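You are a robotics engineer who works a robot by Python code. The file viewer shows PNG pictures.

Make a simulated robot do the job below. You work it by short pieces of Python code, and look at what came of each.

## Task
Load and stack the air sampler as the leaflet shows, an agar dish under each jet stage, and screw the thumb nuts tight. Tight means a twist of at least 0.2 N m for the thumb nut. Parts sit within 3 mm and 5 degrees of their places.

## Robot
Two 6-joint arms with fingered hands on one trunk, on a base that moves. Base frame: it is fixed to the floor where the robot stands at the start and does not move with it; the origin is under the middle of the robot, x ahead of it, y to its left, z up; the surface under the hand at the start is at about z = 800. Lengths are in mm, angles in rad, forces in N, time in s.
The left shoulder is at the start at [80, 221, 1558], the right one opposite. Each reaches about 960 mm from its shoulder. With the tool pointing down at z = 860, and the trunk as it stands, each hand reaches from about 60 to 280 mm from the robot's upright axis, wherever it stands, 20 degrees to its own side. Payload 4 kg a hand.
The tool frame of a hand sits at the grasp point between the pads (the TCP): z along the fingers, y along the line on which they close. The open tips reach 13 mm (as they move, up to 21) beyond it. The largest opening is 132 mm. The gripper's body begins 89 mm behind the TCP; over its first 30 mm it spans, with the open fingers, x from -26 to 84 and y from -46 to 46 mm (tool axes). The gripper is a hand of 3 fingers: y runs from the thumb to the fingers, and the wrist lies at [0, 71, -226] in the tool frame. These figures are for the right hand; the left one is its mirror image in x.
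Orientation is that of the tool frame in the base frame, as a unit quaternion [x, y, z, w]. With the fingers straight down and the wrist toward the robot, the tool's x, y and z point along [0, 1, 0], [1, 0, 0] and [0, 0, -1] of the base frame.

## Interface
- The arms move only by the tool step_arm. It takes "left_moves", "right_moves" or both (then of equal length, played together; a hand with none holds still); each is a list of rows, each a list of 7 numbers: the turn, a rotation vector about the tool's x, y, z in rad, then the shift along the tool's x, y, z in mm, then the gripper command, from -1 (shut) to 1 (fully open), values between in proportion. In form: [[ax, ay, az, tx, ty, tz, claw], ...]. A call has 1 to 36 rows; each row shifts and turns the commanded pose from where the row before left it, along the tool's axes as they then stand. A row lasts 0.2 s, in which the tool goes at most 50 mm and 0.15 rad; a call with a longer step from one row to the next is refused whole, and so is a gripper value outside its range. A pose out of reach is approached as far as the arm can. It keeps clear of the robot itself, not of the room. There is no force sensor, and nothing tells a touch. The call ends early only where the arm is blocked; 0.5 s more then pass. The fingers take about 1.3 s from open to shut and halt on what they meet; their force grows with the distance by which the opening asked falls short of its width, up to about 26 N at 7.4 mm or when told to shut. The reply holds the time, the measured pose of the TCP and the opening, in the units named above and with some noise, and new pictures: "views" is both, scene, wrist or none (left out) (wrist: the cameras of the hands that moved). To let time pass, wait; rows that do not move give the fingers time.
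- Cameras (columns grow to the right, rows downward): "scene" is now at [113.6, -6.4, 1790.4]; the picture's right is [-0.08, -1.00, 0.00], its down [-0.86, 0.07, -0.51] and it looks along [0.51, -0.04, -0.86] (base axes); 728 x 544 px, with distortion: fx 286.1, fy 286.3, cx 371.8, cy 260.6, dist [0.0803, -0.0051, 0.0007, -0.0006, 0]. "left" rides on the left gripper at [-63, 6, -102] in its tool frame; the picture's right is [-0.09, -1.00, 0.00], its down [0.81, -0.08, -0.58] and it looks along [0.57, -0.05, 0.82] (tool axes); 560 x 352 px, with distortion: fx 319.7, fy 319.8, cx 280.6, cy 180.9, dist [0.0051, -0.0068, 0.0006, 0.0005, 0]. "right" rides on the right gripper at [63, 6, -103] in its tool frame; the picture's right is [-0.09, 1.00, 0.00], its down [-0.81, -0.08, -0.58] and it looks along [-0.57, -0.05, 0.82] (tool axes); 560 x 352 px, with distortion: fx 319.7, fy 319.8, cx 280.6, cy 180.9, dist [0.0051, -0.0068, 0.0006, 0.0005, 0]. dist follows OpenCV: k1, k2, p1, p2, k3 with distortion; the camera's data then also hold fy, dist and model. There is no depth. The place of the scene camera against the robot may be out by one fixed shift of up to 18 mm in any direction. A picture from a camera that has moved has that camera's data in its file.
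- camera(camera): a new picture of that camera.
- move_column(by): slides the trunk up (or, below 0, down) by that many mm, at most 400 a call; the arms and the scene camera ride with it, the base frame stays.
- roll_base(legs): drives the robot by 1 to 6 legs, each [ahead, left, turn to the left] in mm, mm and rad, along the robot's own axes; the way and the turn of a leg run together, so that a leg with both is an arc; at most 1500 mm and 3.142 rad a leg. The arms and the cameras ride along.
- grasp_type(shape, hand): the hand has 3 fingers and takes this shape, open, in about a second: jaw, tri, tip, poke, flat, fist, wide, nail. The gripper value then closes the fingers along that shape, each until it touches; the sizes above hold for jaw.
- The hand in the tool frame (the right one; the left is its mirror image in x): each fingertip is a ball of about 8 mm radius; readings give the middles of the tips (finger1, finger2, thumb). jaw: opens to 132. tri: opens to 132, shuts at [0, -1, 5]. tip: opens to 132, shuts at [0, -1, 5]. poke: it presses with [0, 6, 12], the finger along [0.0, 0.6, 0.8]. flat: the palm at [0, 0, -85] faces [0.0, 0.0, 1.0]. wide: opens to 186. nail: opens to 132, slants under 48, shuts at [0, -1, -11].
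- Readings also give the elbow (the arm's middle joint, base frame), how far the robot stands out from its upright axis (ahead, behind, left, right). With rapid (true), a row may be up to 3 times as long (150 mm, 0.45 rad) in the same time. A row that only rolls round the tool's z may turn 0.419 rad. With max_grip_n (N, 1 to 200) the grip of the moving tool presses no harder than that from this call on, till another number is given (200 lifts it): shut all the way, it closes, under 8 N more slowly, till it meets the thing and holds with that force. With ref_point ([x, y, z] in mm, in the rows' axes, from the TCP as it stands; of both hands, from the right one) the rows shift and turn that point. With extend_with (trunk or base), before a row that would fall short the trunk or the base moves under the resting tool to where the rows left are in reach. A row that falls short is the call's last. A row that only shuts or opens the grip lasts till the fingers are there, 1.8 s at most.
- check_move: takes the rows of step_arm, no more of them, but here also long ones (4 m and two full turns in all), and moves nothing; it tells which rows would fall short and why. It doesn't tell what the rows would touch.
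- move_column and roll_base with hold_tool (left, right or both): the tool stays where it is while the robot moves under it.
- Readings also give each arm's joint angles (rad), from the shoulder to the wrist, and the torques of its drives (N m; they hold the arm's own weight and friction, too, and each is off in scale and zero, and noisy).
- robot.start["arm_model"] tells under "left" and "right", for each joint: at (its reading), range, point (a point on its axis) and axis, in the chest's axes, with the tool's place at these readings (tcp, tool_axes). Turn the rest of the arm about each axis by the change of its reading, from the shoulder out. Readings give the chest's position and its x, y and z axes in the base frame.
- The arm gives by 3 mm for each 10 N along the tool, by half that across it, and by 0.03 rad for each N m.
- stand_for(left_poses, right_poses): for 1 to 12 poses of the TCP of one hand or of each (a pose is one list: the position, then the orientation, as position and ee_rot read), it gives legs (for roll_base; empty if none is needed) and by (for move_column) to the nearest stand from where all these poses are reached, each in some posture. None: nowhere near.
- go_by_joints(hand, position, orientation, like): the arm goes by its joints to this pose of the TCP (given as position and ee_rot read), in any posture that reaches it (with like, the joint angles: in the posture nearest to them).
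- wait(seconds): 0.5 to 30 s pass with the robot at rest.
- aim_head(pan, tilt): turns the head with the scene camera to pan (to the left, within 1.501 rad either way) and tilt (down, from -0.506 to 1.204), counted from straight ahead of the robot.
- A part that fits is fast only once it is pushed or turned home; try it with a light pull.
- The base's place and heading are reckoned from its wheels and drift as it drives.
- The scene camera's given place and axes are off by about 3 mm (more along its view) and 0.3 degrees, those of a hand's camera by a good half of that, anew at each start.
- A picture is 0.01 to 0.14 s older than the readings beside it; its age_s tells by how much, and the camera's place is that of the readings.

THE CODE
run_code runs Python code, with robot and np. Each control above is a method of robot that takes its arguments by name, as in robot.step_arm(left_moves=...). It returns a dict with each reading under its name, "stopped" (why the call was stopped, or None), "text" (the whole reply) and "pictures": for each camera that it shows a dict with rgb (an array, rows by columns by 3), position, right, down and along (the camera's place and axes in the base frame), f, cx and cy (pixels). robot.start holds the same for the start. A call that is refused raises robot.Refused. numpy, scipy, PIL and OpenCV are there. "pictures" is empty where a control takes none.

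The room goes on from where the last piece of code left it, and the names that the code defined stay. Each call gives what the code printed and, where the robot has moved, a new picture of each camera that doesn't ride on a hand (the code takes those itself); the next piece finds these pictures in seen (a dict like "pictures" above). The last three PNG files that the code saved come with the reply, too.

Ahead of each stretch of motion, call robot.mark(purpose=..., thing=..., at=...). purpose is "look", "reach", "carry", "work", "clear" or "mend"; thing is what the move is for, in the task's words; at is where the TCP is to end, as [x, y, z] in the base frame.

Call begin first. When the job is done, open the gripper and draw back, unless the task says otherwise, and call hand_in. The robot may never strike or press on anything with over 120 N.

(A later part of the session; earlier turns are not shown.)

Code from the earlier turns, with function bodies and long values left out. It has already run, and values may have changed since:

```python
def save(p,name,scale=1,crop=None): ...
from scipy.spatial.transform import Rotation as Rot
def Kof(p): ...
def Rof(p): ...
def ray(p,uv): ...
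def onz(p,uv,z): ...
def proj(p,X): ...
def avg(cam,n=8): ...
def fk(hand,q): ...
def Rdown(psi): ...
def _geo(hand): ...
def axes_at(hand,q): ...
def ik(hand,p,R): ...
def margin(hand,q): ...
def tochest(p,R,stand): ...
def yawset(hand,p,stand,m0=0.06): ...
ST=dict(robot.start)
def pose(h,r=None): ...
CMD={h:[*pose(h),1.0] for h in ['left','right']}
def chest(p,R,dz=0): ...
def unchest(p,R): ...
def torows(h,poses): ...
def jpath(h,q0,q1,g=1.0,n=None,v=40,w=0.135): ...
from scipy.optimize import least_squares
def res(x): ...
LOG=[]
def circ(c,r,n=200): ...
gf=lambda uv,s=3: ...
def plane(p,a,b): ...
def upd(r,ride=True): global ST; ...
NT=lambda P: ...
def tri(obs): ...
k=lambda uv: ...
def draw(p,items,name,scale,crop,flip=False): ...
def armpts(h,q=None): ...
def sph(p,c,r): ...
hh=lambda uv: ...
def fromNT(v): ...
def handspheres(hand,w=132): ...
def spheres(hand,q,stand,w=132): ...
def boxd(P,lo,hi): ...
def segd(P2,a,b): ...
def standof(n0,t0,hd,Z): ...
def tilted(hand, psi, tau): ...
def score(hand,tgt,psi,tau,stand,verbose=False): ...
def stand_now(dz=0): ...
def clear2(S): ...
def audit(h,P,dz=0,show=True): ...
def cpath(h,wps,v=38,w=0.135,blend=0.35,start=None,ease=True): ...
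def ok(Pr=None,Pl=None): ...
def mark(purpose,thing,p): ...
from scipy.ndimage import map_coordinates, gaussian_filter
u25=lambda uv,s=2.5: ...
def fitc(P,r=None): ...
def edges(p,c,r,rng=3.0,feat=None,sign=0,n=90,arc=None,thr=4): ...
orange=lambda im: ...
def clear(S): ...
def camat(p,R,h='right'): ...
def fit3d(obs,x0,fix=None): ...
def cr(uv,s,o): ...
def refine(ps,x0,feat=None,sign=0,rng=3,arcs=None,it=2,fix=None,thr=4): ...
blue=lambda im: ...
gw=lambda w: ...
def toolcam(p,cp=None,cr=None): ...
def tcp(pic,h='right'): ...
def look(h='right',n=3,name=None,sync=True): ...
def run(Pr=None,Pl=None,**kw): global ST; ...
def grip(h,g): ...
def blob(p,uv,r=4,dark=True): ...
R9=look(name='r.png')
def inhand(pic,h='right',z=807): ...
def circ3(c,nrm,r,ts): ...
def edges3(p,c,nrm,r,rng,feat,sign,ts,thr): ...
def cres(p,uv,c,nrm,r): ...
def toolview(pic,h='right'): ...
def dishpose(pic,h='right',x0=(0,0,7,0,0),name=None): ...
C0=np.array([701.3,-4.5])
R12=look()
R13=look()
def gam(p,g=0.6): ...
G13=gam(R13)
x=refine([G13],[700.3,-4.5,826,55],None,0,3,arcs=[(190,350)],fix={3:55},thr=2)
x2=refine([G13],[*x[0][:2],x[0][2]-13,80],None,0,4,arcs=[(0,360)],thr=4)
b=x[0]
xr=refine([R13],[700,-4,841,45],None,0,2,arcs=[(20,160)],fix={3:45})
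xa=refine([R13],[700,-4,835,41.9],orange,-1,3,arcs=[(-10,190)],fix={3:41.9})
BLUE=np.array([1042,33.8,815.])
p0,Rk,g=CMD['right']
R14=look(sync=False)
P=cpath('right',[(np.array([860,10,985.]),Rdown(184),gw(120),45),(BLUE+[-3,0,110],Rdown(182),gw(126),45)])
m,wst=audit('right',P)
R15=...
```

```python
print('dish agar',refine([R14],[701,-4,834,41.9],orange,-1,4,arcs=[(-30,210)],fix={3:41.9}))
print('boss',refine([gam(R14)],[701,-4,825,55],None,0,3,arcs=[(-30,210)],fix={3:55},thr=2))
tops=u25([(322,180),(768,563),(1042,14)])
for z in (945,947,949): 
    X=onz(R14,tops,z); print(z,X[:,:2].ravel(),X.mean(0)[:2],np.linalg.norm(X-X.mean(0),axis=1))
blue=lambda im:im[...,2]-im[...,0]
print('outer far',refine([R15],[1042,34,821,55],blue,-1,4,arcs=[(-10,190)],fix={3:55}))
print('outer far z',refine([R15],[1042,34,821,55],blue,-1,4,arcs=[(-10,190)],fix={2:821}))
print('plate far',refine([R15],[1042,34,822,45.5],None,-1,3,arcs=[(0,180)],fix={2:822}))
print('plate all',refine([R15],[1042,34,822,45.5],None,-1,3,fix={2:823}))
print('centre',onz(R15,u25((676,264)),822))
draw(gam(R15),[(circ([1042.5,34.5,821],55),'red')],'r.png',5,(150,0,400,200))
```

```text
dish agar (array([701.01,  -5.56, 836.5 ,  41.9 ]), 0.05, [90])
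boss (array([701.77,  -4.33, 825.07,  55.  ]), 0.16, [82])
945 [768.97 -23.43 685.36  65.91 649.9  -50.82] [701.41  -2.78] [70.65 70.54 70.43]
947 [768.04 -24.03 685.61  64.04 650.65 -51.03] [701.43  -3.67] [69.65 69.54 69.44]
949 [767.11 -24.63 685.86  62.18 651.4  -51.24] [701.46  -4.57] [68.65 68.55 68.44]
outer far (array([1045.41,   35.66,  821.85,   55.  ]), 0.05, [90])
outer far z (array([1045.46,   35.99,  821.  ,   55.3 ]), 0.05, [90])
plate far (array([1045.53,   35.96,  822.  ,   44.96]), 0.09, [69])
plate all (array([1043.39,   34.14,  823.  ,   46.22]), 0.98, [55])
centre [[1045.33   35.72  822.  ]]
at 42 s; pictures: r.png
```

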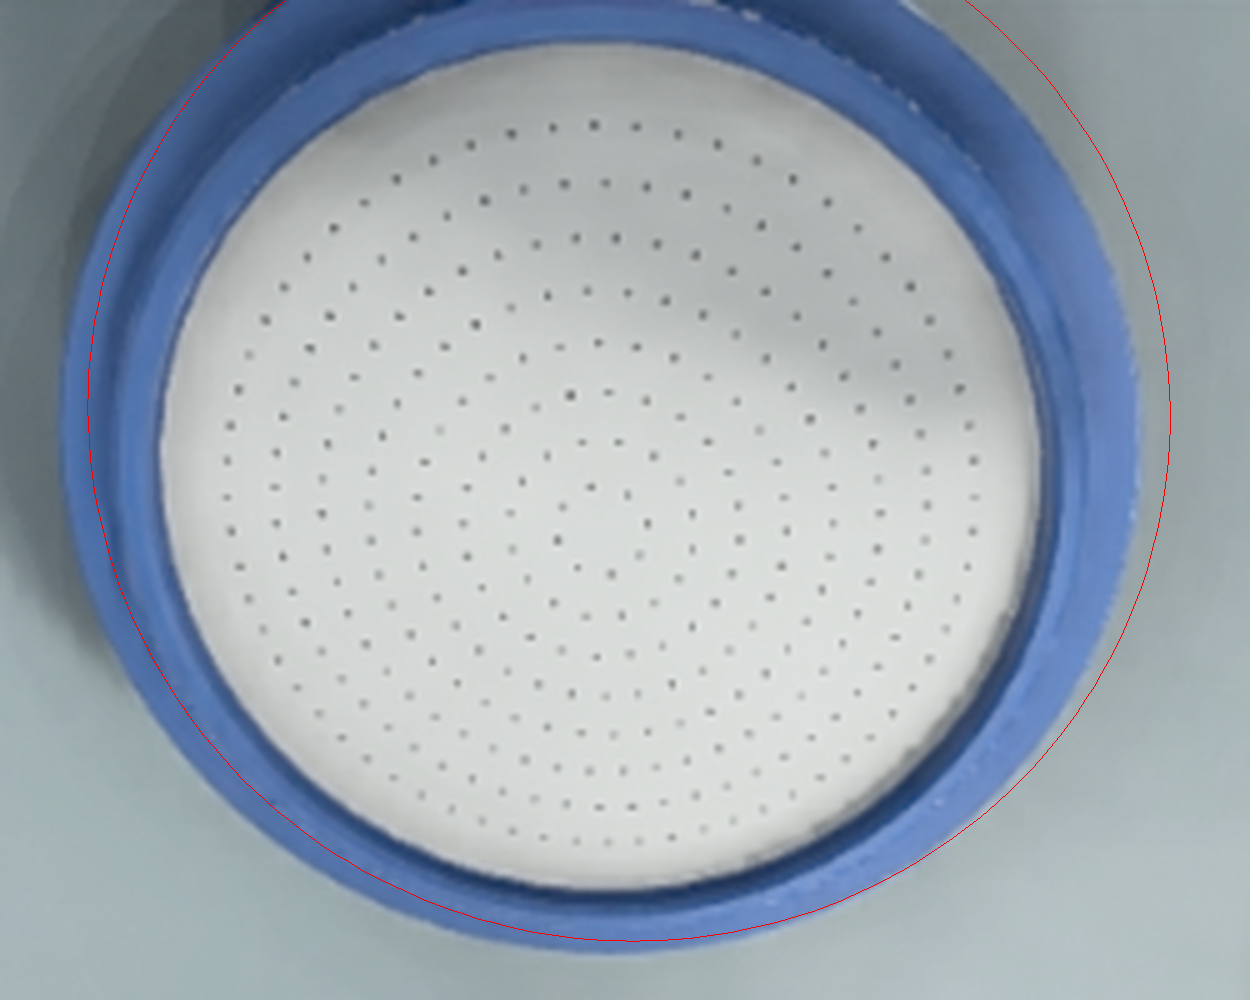

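```python
draw(R14,[(circ([701.6,-4.3,826],55),'red')],'a.png',8,(200,0,370,130))
save(gam(R9),'b.png',8,(0,0,140,170))
S15=avg('scene',8); save(S15,'s.png',14,(340,270,420,345))
```

```text
at 42 s; pictures: a.png, b.png, s.png
```

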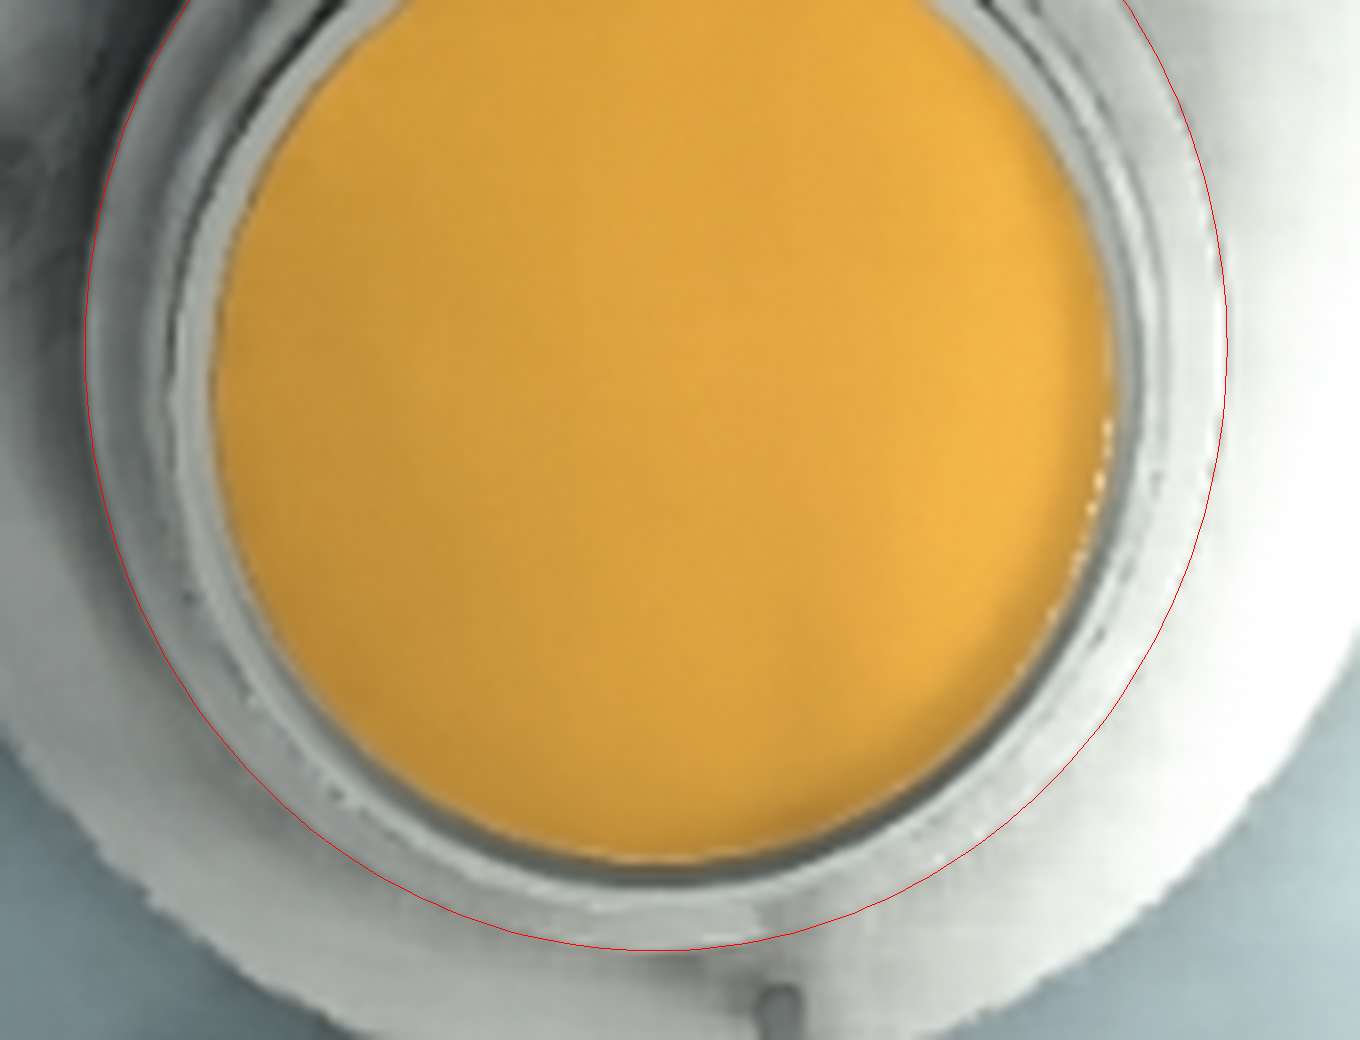

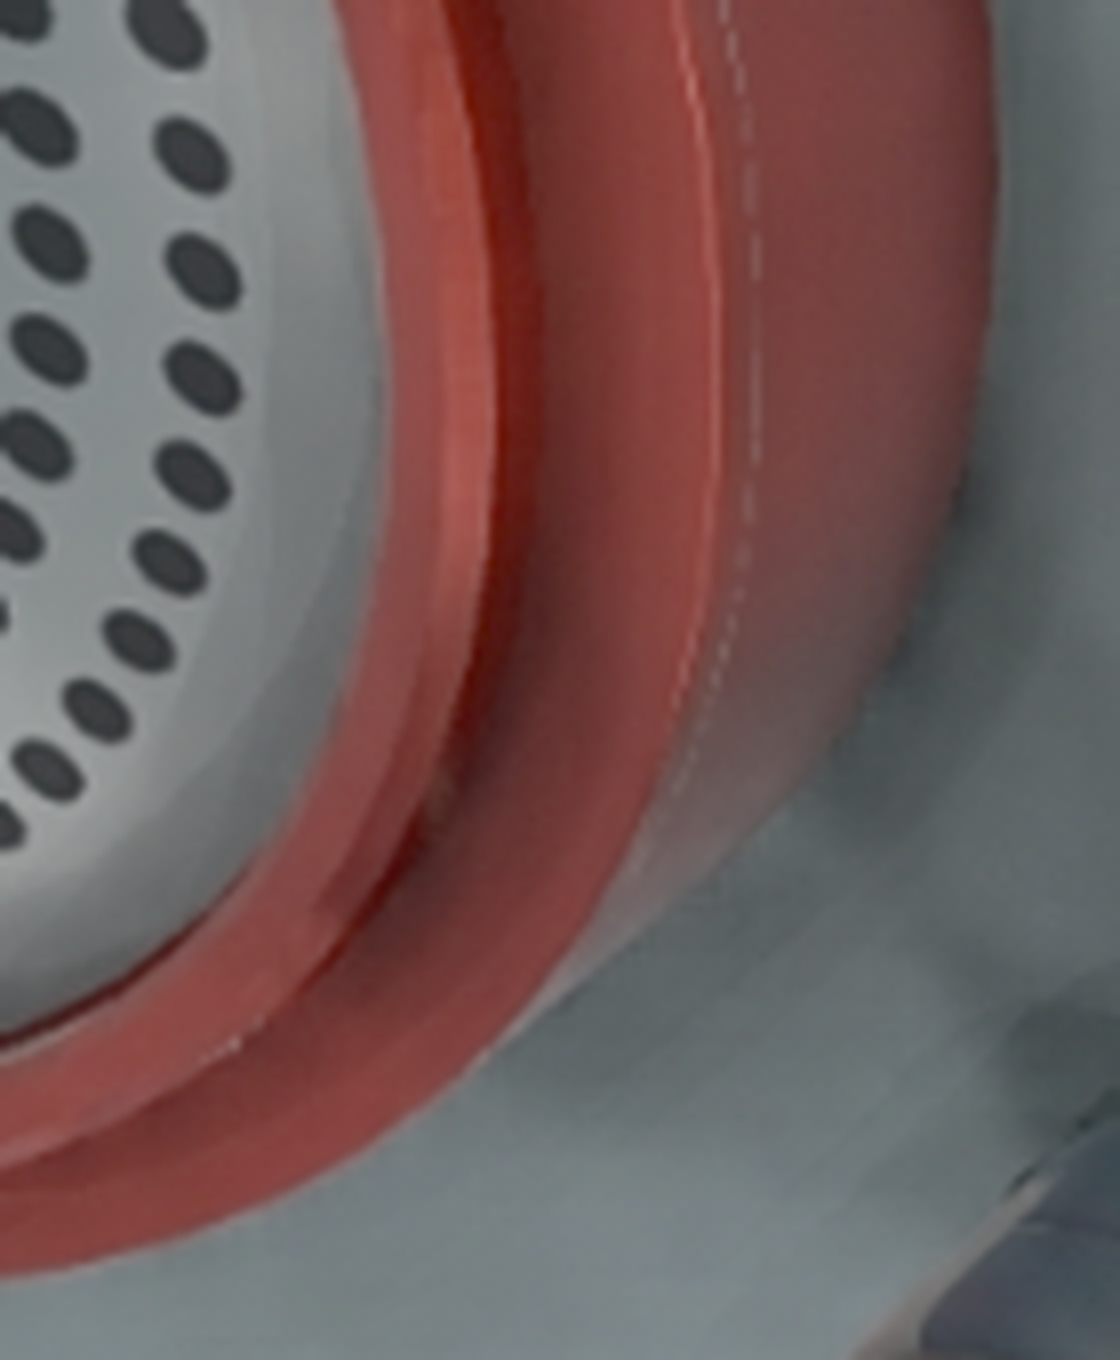

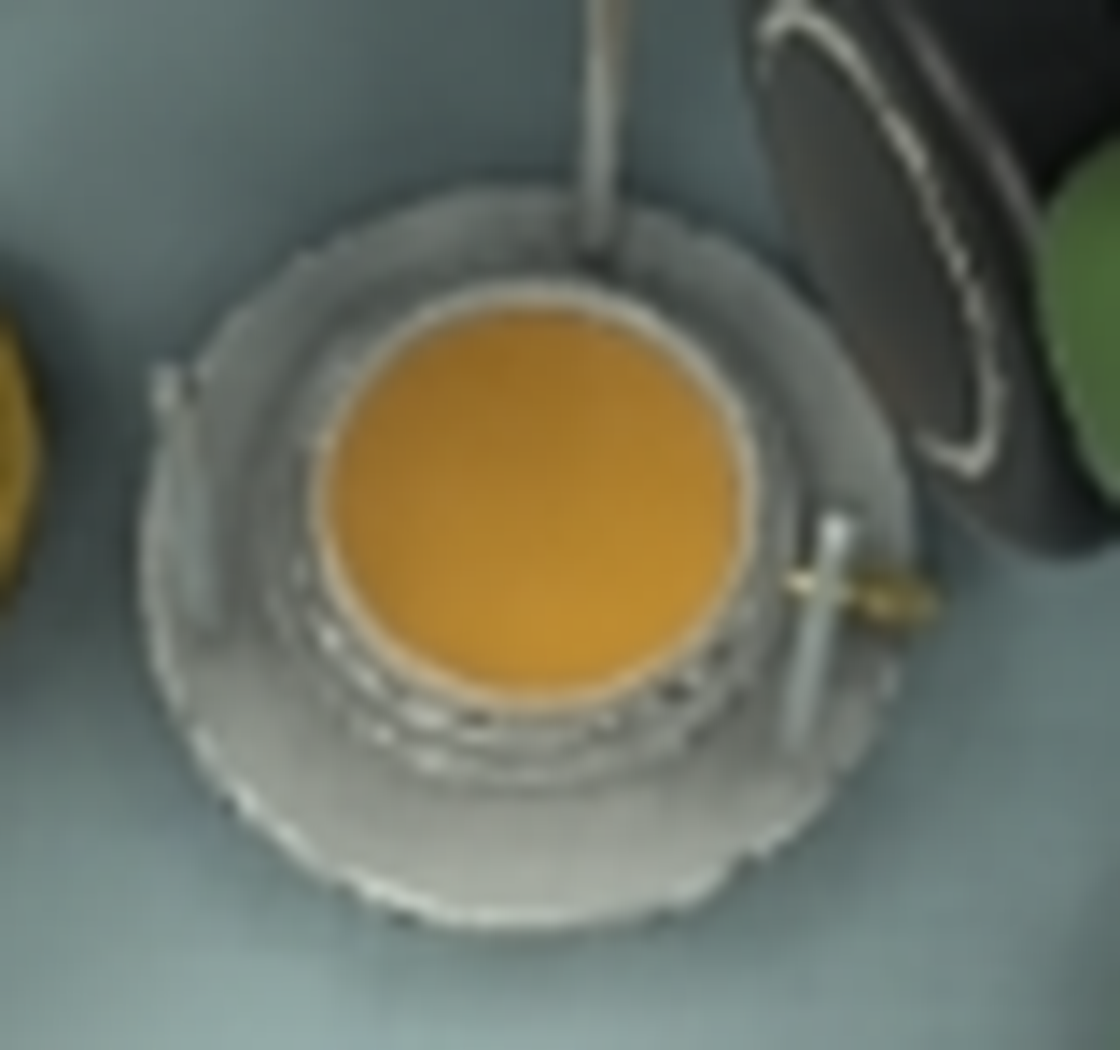

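```python
G=np.array([1045.2,35.7,817.5]); Rk=Rdown(182)
P=cpath('right',[(G+[0,0,25],Rk,gw(124)),(G,Rk,gw(124),14)]); m,wst=audit('right',P)
mark('reach','blue jet stage',G); run(P+[(G,Rk,gw(103))])
R16=look(name='r.png')
def stagepose(pic,feat,h='right',x0=(0,0,-4,0,0),name=None,r=55.0):
    "outer edge of the shoulder, far half, plus the plate's outline"
    tc=toolview(pic,h); x=np.array(x0,float); s_=0 if h=='right' else np.pi
    far=np.radians(np.r_[np.linspace(115,245,50)])+s_; allr=np.radians(np.linspace(-60,60,40))+s_
    for rng in (5,2.5,1.5):
        n_=[x[3],x[4],1]; nn=np.array(n_)/np.linalg.norm(n_)
        u1=edges3(tc,x[:3],n_,r,rng,feat,-1,far,5)
        u2=edges3(tc,x[:3],n_,45.1,rng,feat,+1,np.radians(np.linspace(105,255,50))+s_,5)
        u3=edges3(tc,x[:3]-nn*LIPH,n_,LIPR,rng,feat,+1,allr,5)
        def f(x):
            n_=np.array([x[3],x[4],1]); nn=n_/np.linalg.norm(n_)
            return np.r_[cres(tc,u1,x[:3],n_,r),cres(tc,u2,x[:3],n_,45.1),cres(tc,u3,x[:3]-nn*LIPH,n_,LIPR)]
        s=least_squares(f,x,loss='soft_l1',f_scale=0.2); x=s.x
    nrm=np.array([x[3],x[4],1]); nrm/=np.linalg.norm(nrm)
    print('  shoulder centre in tool',x[:3],'tilt deg',np.degrees(np.arctan(x[3:])),'n',len(u1),len(u2),len(u3),'res %.2f'%np.median(abs(s.fun)),'bottom centre',x[:3]+nrm*22)
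    if name:
        T_=np.linspace(0,2*np.pi,100)
        draw(tc,[(circ3(x[:3],nrm,r,T_),'lime'),(circ3(x[:3]-nrm*LIPH,nrm,LIPR,T_),'red'),(circ3(x[:3]+nrm*22,nrm,r,T_),'cyan')],name,3,(0,0,560,352))
    return x[:3],nrm
for z in (824,825,826): print(z,refine([R15],[1045.4,35.7,z,45.5],blue,+1,3,arcs=[(215,330)],fix={0:1045.4,1:35.7,2:z}))
```

```text
right 5 rows; joint margin 0.23 (j7) max dq 0.10 {'wall': 78, 'upstand': 49, 'rods': 86, 'table': 9}
right t 45.9 read [1043.5   37.2  817.3] w 103.5 tips [[12.6, 59.9, 6.1], [-11.5, 59.8, 5.0], [-0.5, -60.1, 4.7]]
  right tcp [1044.46   36.47  817.97] off aim [-0.74  0.77  0.47] deg [0.16 0.19 0.27]
824 (array([1045.4 ,   35.7 ,  824.  ,   44.91]), 0.06, [90])
825 (array([1045.4 ,   35.7 ,  825.  ,   44.97]), 0.14, [90])
826 (array([1045.4 ,   35.7 ,  826.  ,   45.03]), 0.27, [90])
at 46 s; pictures: scene, r.png
```

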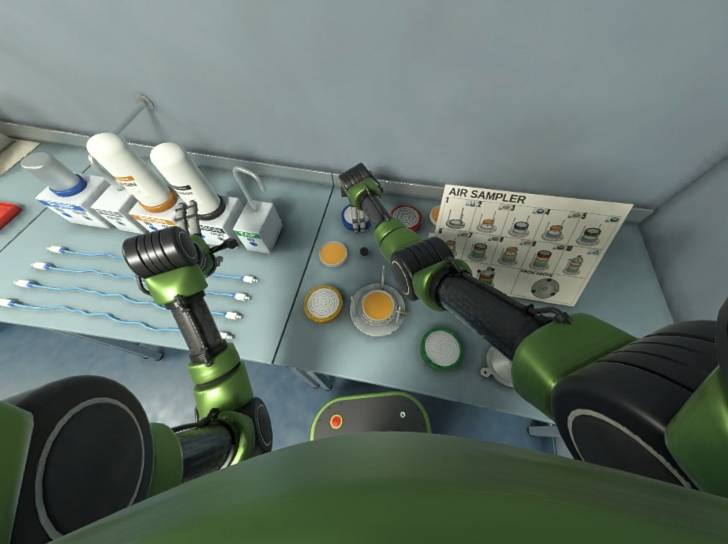

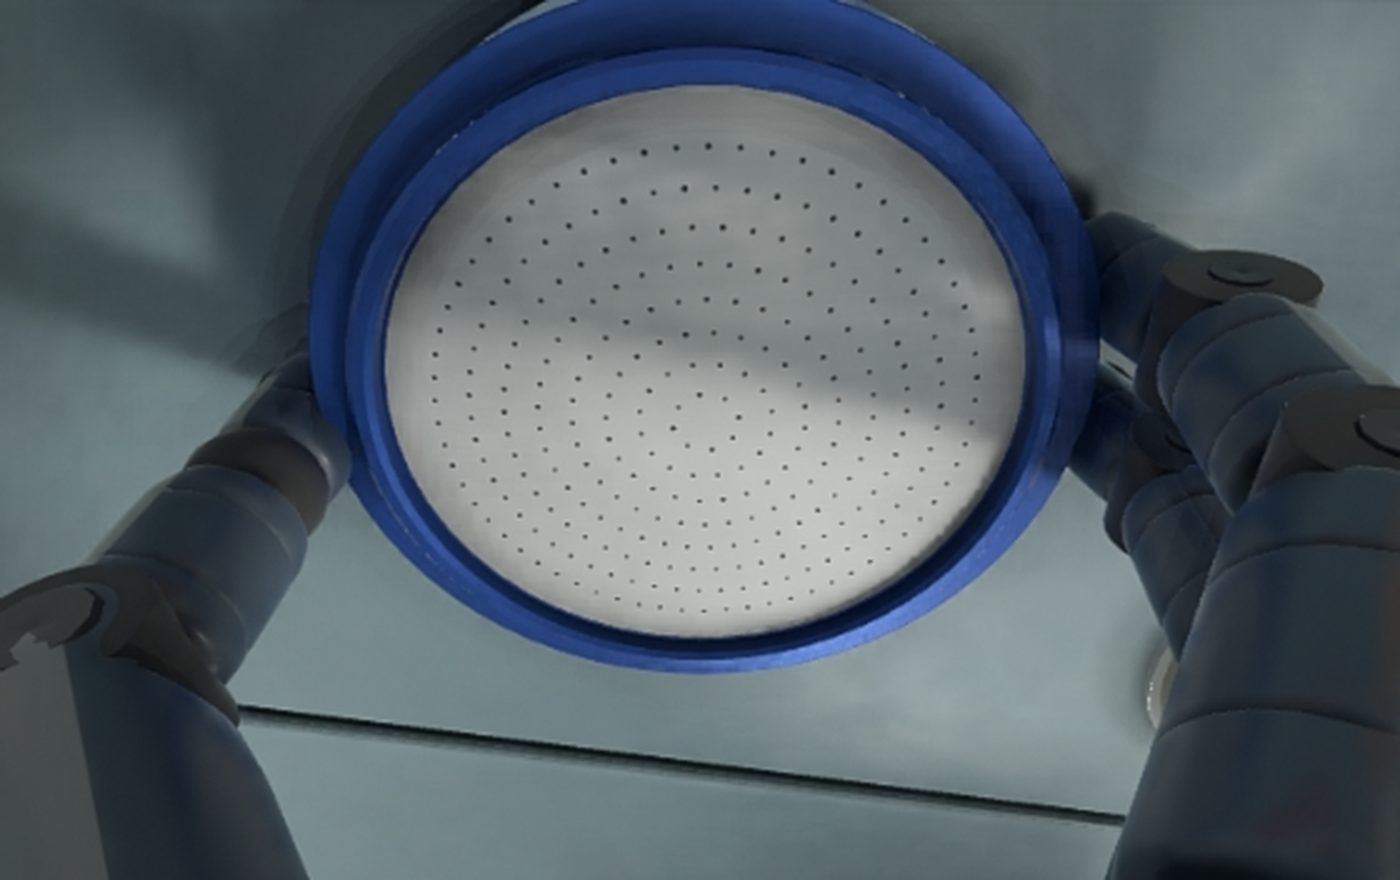

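```python
LIPH=1.5; LIPR=45.0
stagepose(R16,blue)
p0,Rk,g=CMD['right']; Rk=Rdown(182)
P=cpath('right',[(p0+[-8,-1,35],Rk,g,18)])
mark('carry','blue jet stage',P[-1][0]); run(P)
R17=look(sync=False); stagepose(R17,blue,name='r.png')
```

```text
shoulder centre in tool [ 0.73  0.63 -5.37] tilt deg [-0.11 -0.58] n 50 50 40 res 0.05 bottom centre [ 0.69  0.41 16.63]
right t 47.4 read [1035.7   35.2  855. ] w 103.9 tips [[12.1, 61.7, 5.6], [-12.6, 61.1, 4.8], [-0.5, -60.1, 4.7]]
  right tcp [1036.55   33.36  854.9 ] off aim [ 0.09 -2.12  1.93] deg [-0.    0.03 -0.19]
  shoulder centre in tool [ 0.72  0.98 -5.18] tilt deg [ 1.02 -0.52] n 50 50 40 res 0.05 bottom centre [ 1.11  0.78 16.82]
at 47 s; pictures: scene, r.png
```

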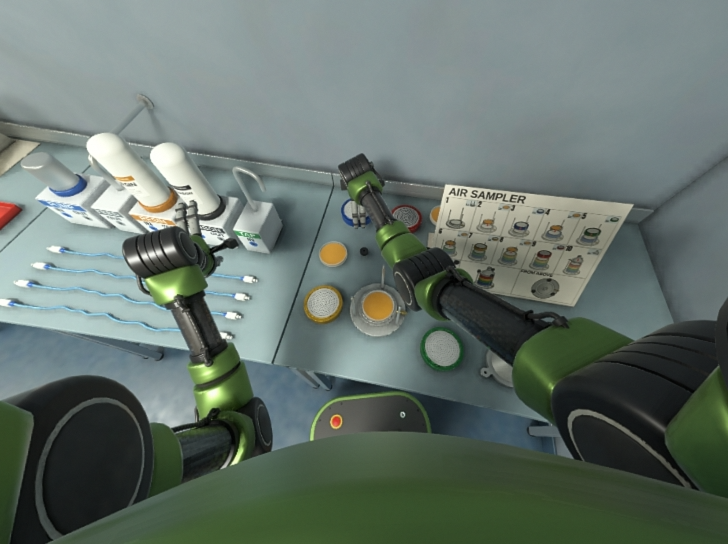

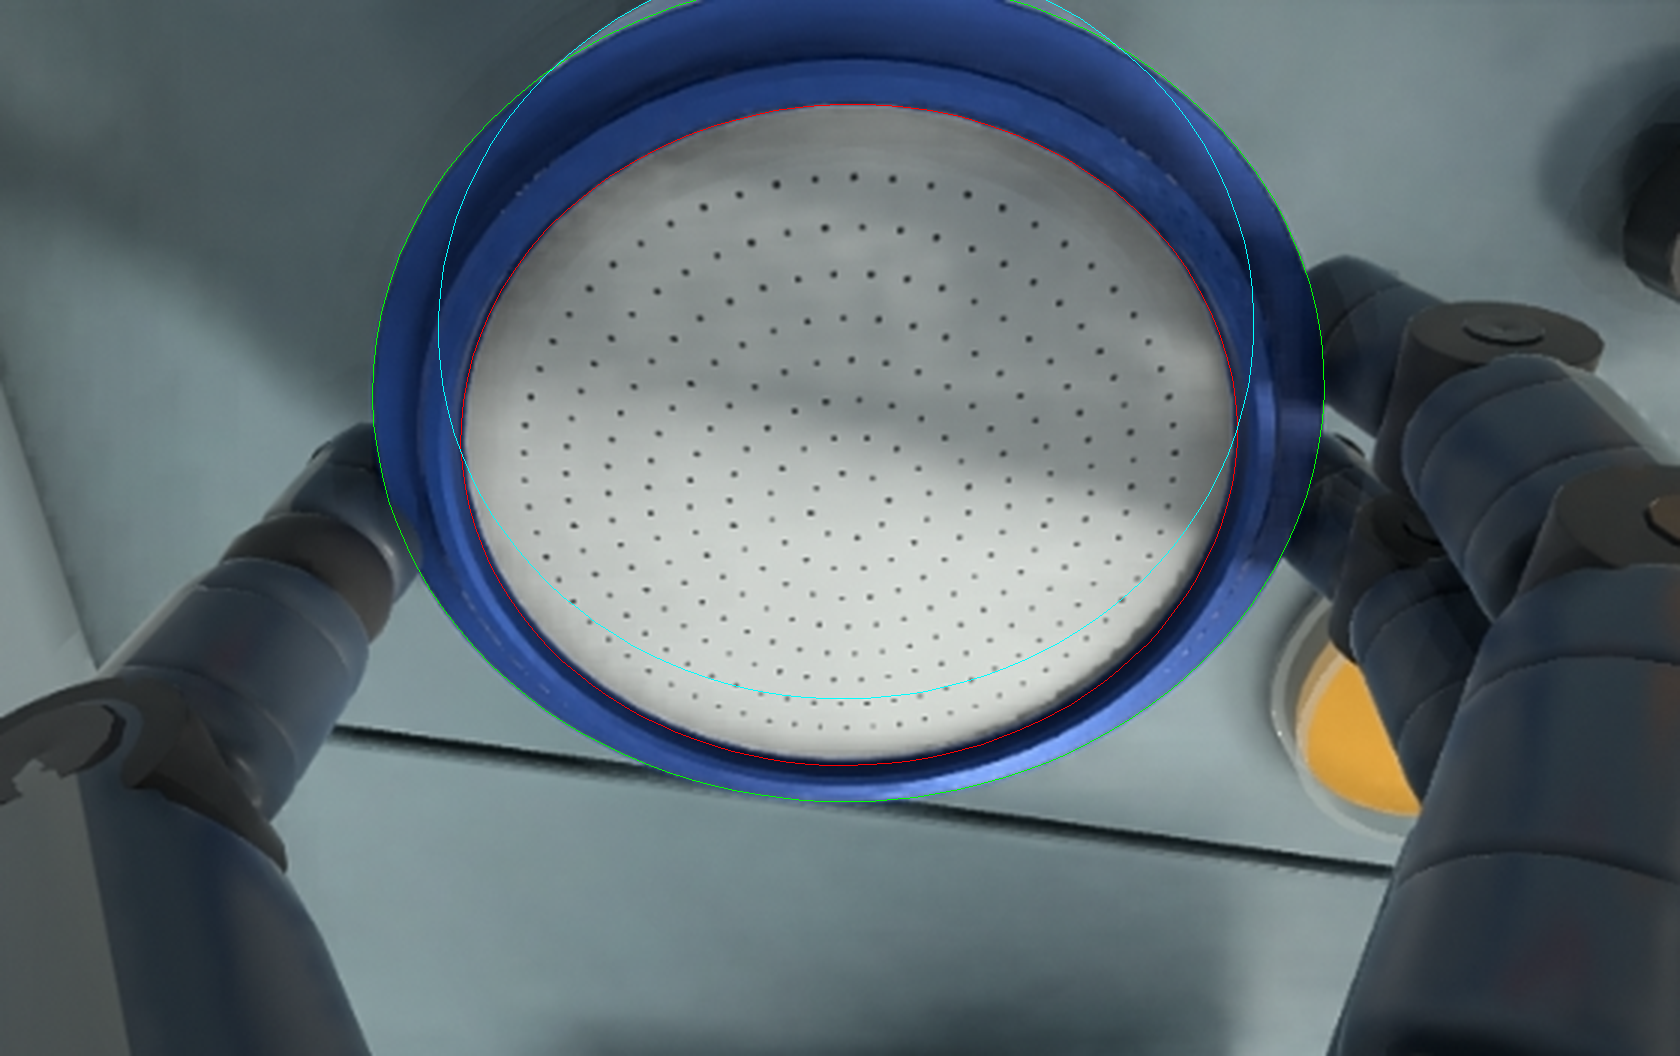

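```python
RA=np.arctan2([-24.03+3.67,64.04+3.67,-51.03+3.67],[768.04-701.43,685.61-701.43,650.65-701.43]); RA0=np.mean(np.unwrap(RA-np.radians([0,120,-120]))); print(np.degrees(RA),np.degrees(RA0))
RR=69.8
def rodxy(C,a0=None): 
    a=(RA0 if a0 is None else a0)+np.radians([0,120,240]); return np.array(C)[:2]+RR*np.c_[np.cos(a),np.sin(a)]
def handmask(pic,X,h,held=0,w=110):
    "True where X is not hidden by the fingers or the held disc"
    p,R=tcp(pic,h); o=pic['position']; d=X-o; L=np.linalg.norm(d,axis=1); d=d/L[:,None]; vis=np.ones(len(X),bool)
    H=handspheres(h,w)[:12]; H=np.r_[H,[(H[i]+H[i+1])/2 for i in range(11) if i%4!=3]]
    for s in H:
        c=p+R@s[:3]; t=d@(c-o); dist=np.linalg.norm(o+d*t[:,None]-c,axis=1); vis&=~((dist<s[3]+2)&(t<L))
    if held:
        for z in (-6,5,18):
            t=((p+R[:,2]*z-o)@R[:,2])/(d@R[:,2]); Y=o+d*t[:,None]; vis&=~((np.linalg.norm(Y-(p+R[:,2]*z),axis=1)<held+3)&(t<L))
    return vis
def rodfit(pic,C,h='right',held=0,zr=(815,930),rng=6,name=None,a0=None,yaw=False):
    F=gaussian_filter(pic['rgb'].astype(float),(0.6,0.6,0)); C=np.array(C,float)[:2]; A=[];b=[];it=[]
    for c in rodxy(C,a0):
        v=c-pic['position'][:2]; D=np.linalg.norm(v); u=np.array([-v[1],v[0]])/D
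        ss=np.arange(-rng-4,rng+4.01,0.1); G=[]; zs=[]
        for z in np.arange(zr[0],zr[1],1.5):
            X=np.c_[c+np.outer(ss,u),np.full(len(ss),z)]
            if ((X-pic['position'])@pic['along']).min()<20: continue
            uv=proj(pic,X); core=abs(ss)<5.5
            if uv[core].min()<1 or uv[core,0].max()>558 or uv[core,1].max()>350 or not handmask(pic,X[core][::10],h,held).all(): continue
            prof=np.stack([map_coordinates(F[...,k_],[uv[:,1],uv[:,0]],order=3,prefilter=False,mode='nearest') for k_ in range(3)],1)
            G.append(np.sqrt(np.linalg.norm(np.gradient(prof,axis=0),axis=1))); zs.append(z)
        if len(G)<5: continue
        Gm=np.mean(G,0)**2; best=(-1,)
        for w in (28,29,30,31):
            sc=np.sqrt(Gm[:-2*w]*Gm[2*w:]); i=sc.argmax()
            if sc[i]>best[0]: best=(sc[i],ss[i+w],w/10)
        s=best[1]; k_=c-C; A.append([*u,u@np.array([-k_[1],k_[0]])]); b.append(s)
        it.append((np.array([[*(c+s*u+e*u),z] for e in [best[2]] for z in zs]),'red')); it.append((np.array([[*(c+s*u-best[2]*u),z] for z in zs]),'red'))
        print('   rod',c,'shift %.2f r %.1f score %.2f n %d'%(s,best[2],best[0],len(zs)))
    A=np.array(A); b=np.array(b); d=np.linalg.lstsq(A if yaw else A[:,:2],b,rcond=None)[0]
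    print('  centre',C+d[:2],'res',(A if yaw else A[:,:2])@d-b,('yaw %.2f'%np.degrees(d[2])) if yaw else '')
    if name: draw(pic,it,name,3,(0,0,560,352))
    return (C+d[:2]) if not yaw else (C+d[:2],(RA0 if a0 is None else a0)+d[2])
rodfit(R12,C0,held=45); rodfit(R13,C0,held=45); rodfit(R14,C0)
g=CMD['right'][2]
P=cpath('right',[(np.array([890,15,985.]),Rdown(184),g,36),(np.array([700.6,-3.6,985.]),Rdown(186),g,36)]); m,wst=audit('right',P)
if m>0.03 and min(wst.values())>15 and ok(P):
    mark('carry','blue jet stage',P[-1][0]); run(P)
    R18=look(); stagepose(R18,blue); rodfit(R18,C0,held=55,name='r.png')
```

```text
[ -17.    103.15 -137.  ] -16.94708617029928
   rod [768.07 -24.85] shift 1.50 r 3.0 score 6.48 n 50
   rod [685.54  63.5 ] shift 0.10 r 3.0 score 5.49 n 31
  centre [700.99  -2.93] res [-0.  0.] 
   rod [768.07 -24.85] shift 2.20 r 3.0 score 5.90 n 39
   rod [685.54  63.5 ] shift 0.90 r 3.1 score 4.83 n 32
   rod [650.3  -52.15] shift -1.40 r 2.9 score 19.00 n 37
  centre [700.18  -2.62] res [-0.02  0.02 -0.02] 
   rod [768.07 -24.85] shift 0.70 r 3.0 score 4.78 n 77
   rod [685.54  63.5 ] shift -0.20 r 3.1 score 3.11 n 77
  centre [701.38  -3.62] res [-0. -0.] 
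right 13 rows; joint margin 0.13 (j7) max dq 0.19 {'upstand': 77, 'rods': 30, 'table': 51}
right t 51.7 read [699.3  -2.  982. ] w 104.7 tips [[12.1, 61.7, 5.6], [-12.6, 61.1, 4.8], [-0.5, -60.1, 4.7]]
  right tcp [699.84  -2.79 981.02] off aim [-0.76  0.81 -3.98] deg [ 0.02 -0.33 -0.42]
  shoulder centre in tool [ 1.08  0.95 -4.35] tilt deg [ 1.04 -0.69] n 50 45 40 res 0.09 bottom centre [ 1.48  0.68 17.65]
Traceback (most recent call last):
  File "code51", line 45, in <module>
    R18=look(); stagepose(R18,blue); rodfit(R18,C0,held=55,name='r.png')
                                     ~~~~~~^^^^^^^^^^^^^^^^^^^^^^^^^^^^^
  File "code51", line 36, in rodfit
    A=np.array(A); b=np.array(b); d=np.linalg.lstsq(A if yaw else A[:,:2],b,rcond=None)[0]
                                                                  ~^^^^^^
IndexError: too many indices for array: array is 1-dimensional, but 2 were indexed
at 52 s; pictures: scene
```

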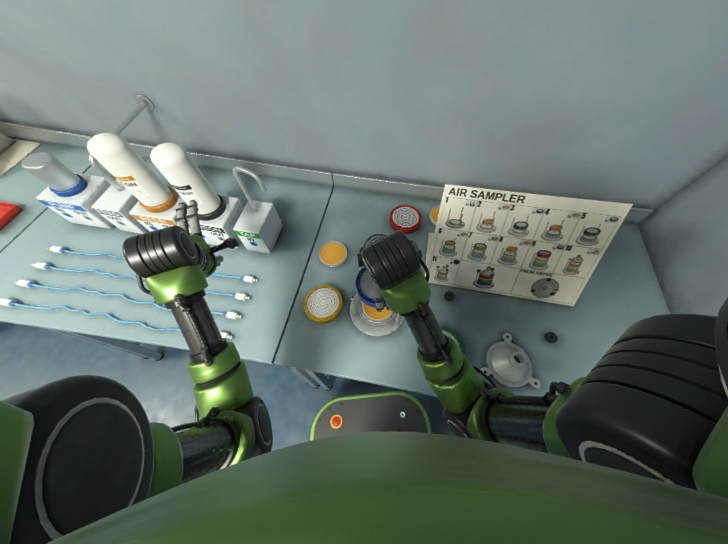

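```python
draw(R18,[(np.array([[*c,z] for z in (812,880,946)]),'yellow') for c in rodxy([701.4,-3.5])],'r.png',2,(0,0,560,352))
```

```text
at 52 s; pictures: r.png
```

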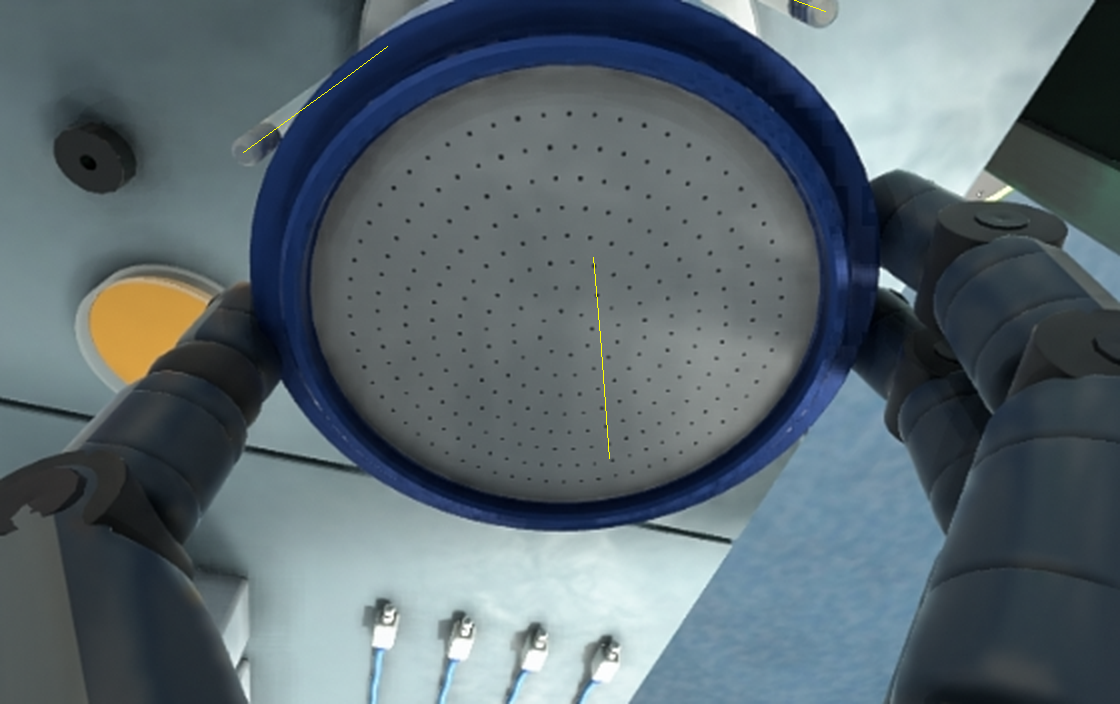

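```python
g=CMD['right'][2]; Rk=Rot.from_rotvec(np.radians([0,0.2,0.25])).as_matrix()@CMD['right'][1]
P=cpath('right',[(np.array([702.2,-2.9,965.]),Rk,g,36),(np.array([702.2,-2.9,864.]),Rk,g,36)]); m,wst=audit('right',P)
mark('carry','blue jet stage',P[-1][0]); run(P)
R19=look(); c,nrm=stagepose(R19,blue); Cr=rodfit(R19,[701.4,-3.5],held=55,name='r.png'); p,R=tcp(R19); print('stage bottom',p+R@(c+22*nrm))
```

```text
right 6 rows; joint margin 0.19 (j4) max dq 0.10 {'rods': 11, 'table': 54}
right t 53.6 read [700.9  -2.1 866.3] w 104.8 tips [[12.3, 61.2, 5.4], [-12.6, 61.1, 4.8], [-0.5, -60.1, 4.7]]
  right tcp [702.28  -1.47 866.98] off aim [0.08 1.43 2.98] deg [-0.21  0.08  0.16]
  shoulder centre in tool [ 1.14  1.08 -3.84] tilt deg [ 0.73 -0.85] n 50 50 40 res 0.05 bottom centre [ 1.42  0.76 18.15]
   rod [768.17 -23.85] shift 1.00 r 3.0 score 10.86 n 32
   rod [685.64  64.5 ] shift -5.10 r 2.8 score 5.84 n 25
   rod [650.4  -51.15] shift -0.50 r 2.9 score 13.96 n 13
  centre [705.    -2.13] res [-1.74  1.35 -1.71] 
stage bottom [701.69  -3.02 848.83]
at 54 s; pictures: scene, r.png
```

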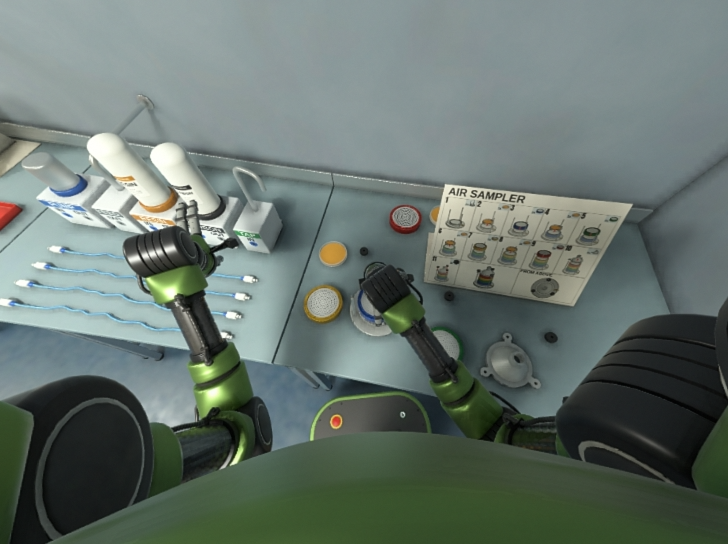

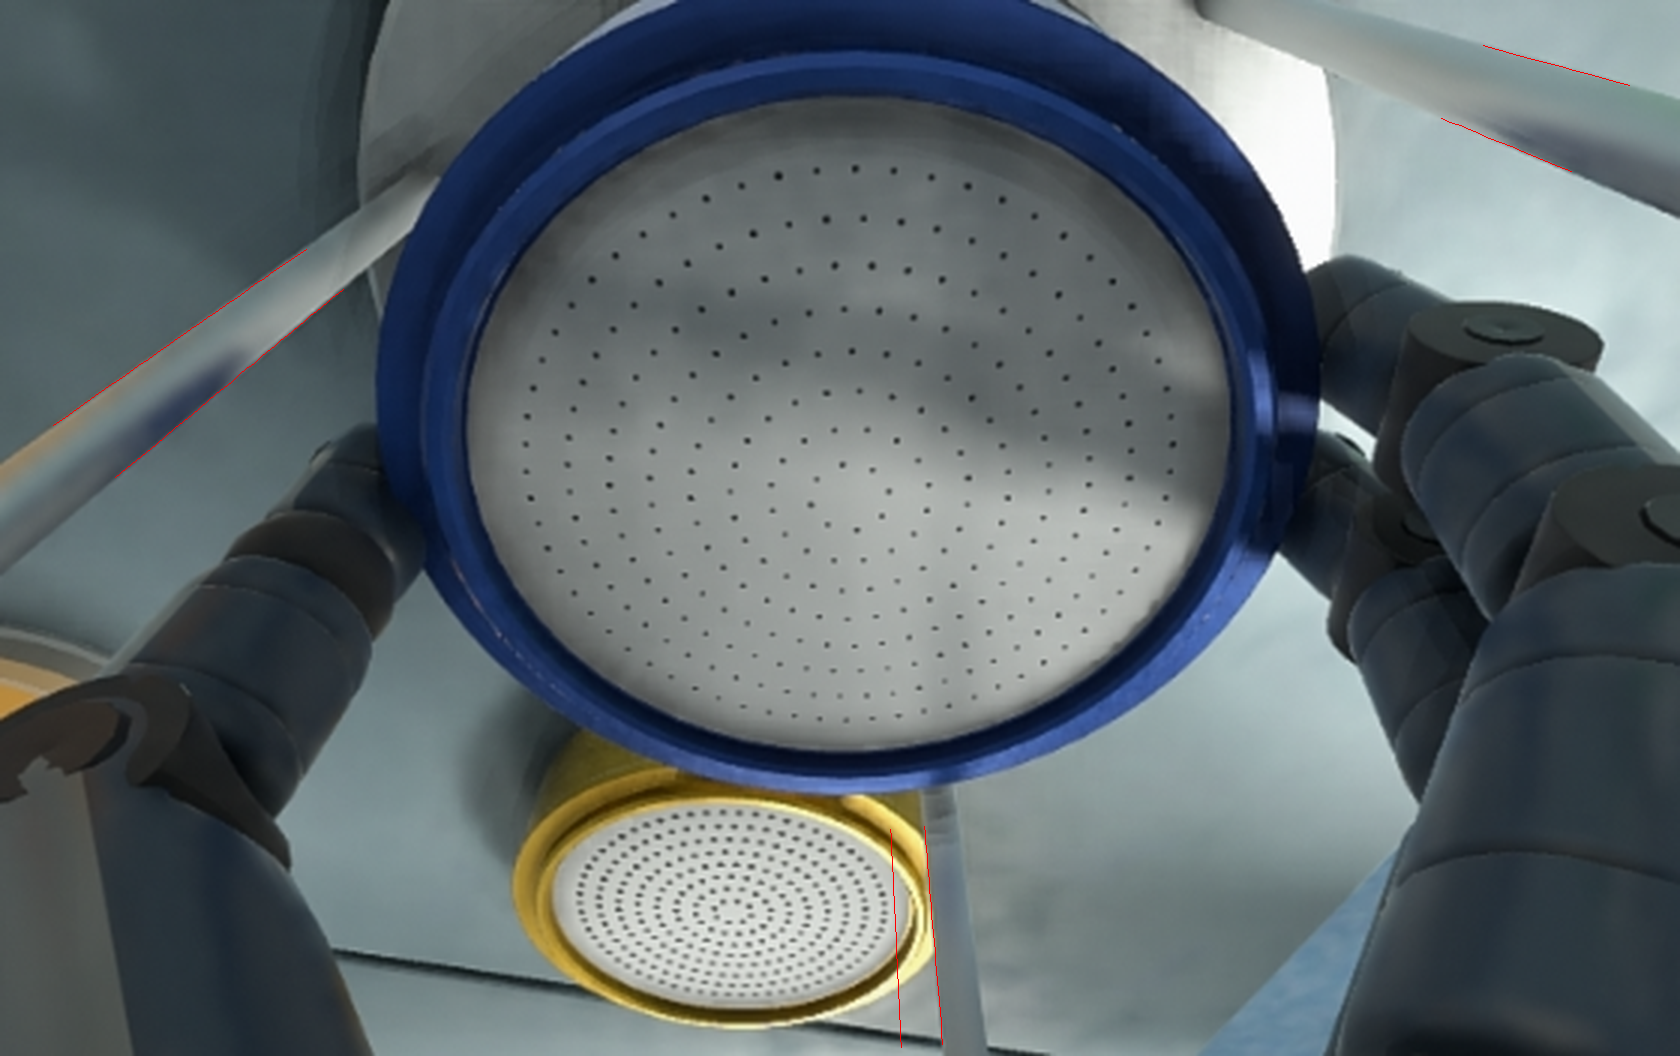

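```python
Cr=rodfit(R19,[701.4,-3.0],held=55,rng=2.5)
def seatshift(pic,Cr,bottom_tool):
    p,R=tcp(pic); want=np.r_[Cr,0]+0.95*R[:,0]-0.35*R[:,1]*0; have=p+R@bottom_tool
    d=(want-have)[:2]; print('  shift needed',d,'bottom z',round(have[2],1)); return d,have[2]
d,zb=seatshift(R19,Cr,c+22*nrm)
```

```text
rod [768.17 -23.35] shift 0.50 r 3.0 score 10.81 n 33
   rod [685.64  65.  ] shift 0.60 r 2.9 score 5.41 n 25
   rod [650.4  -50.65] shift -0.00 r 2.9 score 13.23 n 17
  centre [700.76  -2.82] res [-0.01  0.01 -0.01] 
  shift needed [-0.83 -0.74] bottom z 848.8
at 54 s; pictures: none, as the robot has not moved
```

```python
p0,Rk,g=CMD['right']; tgt=p0+[-0.6,-0.75,0]; 
P=[(tgt+[0,0,-dz],Rk,g) for dz in (5,12,17,21,24,25.5)]
mark('carry','blue jet stage',P[-1][0]); run(P)
R20=look(); c,nrm=stagepose(R20,blue); Cr=rodfit(R20,[701,-3.0],held=55,rng=2.5,name='r.png'); seatshift(R20,Cr,c+22*nrm)
```

```text
right t 55.5 read [701.3  -1.9 844.1] w 103.8 tips [[11.7, 60.9, 4.6], [-12.6, 61.1, 4.8], [-1.0, -60.8, 3.9]]
  right tcp [702.05  -3.54 843.83] off aim [ 0.37 -1.31  2.34] deg [ 0.13  0.02 -0.09]
  shoulder centre in tool [ 1.44  0.49 -6.79] tilt deg [-0.25 -0.06] n 50 50 40 res 0.05 bottom centre [ 1.35  0.47 15.21]
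   rod [767.77 -23.35] shift -0.40 r 3.0 score 10.51 n 31
   rod [685.24  65.  ] shift 0.10 r 2.9 score 3.86 n 26
   rod [650.   -50.65] shift 0.70 r 2.9 score 10.71 n 31
  centre [700.92  -3.63] res [-0.08  0.06 -0.08] 
  shift needed [-0.71  0.37] bottom z 828.6
at 55 s; pictures: scene, r.png
```

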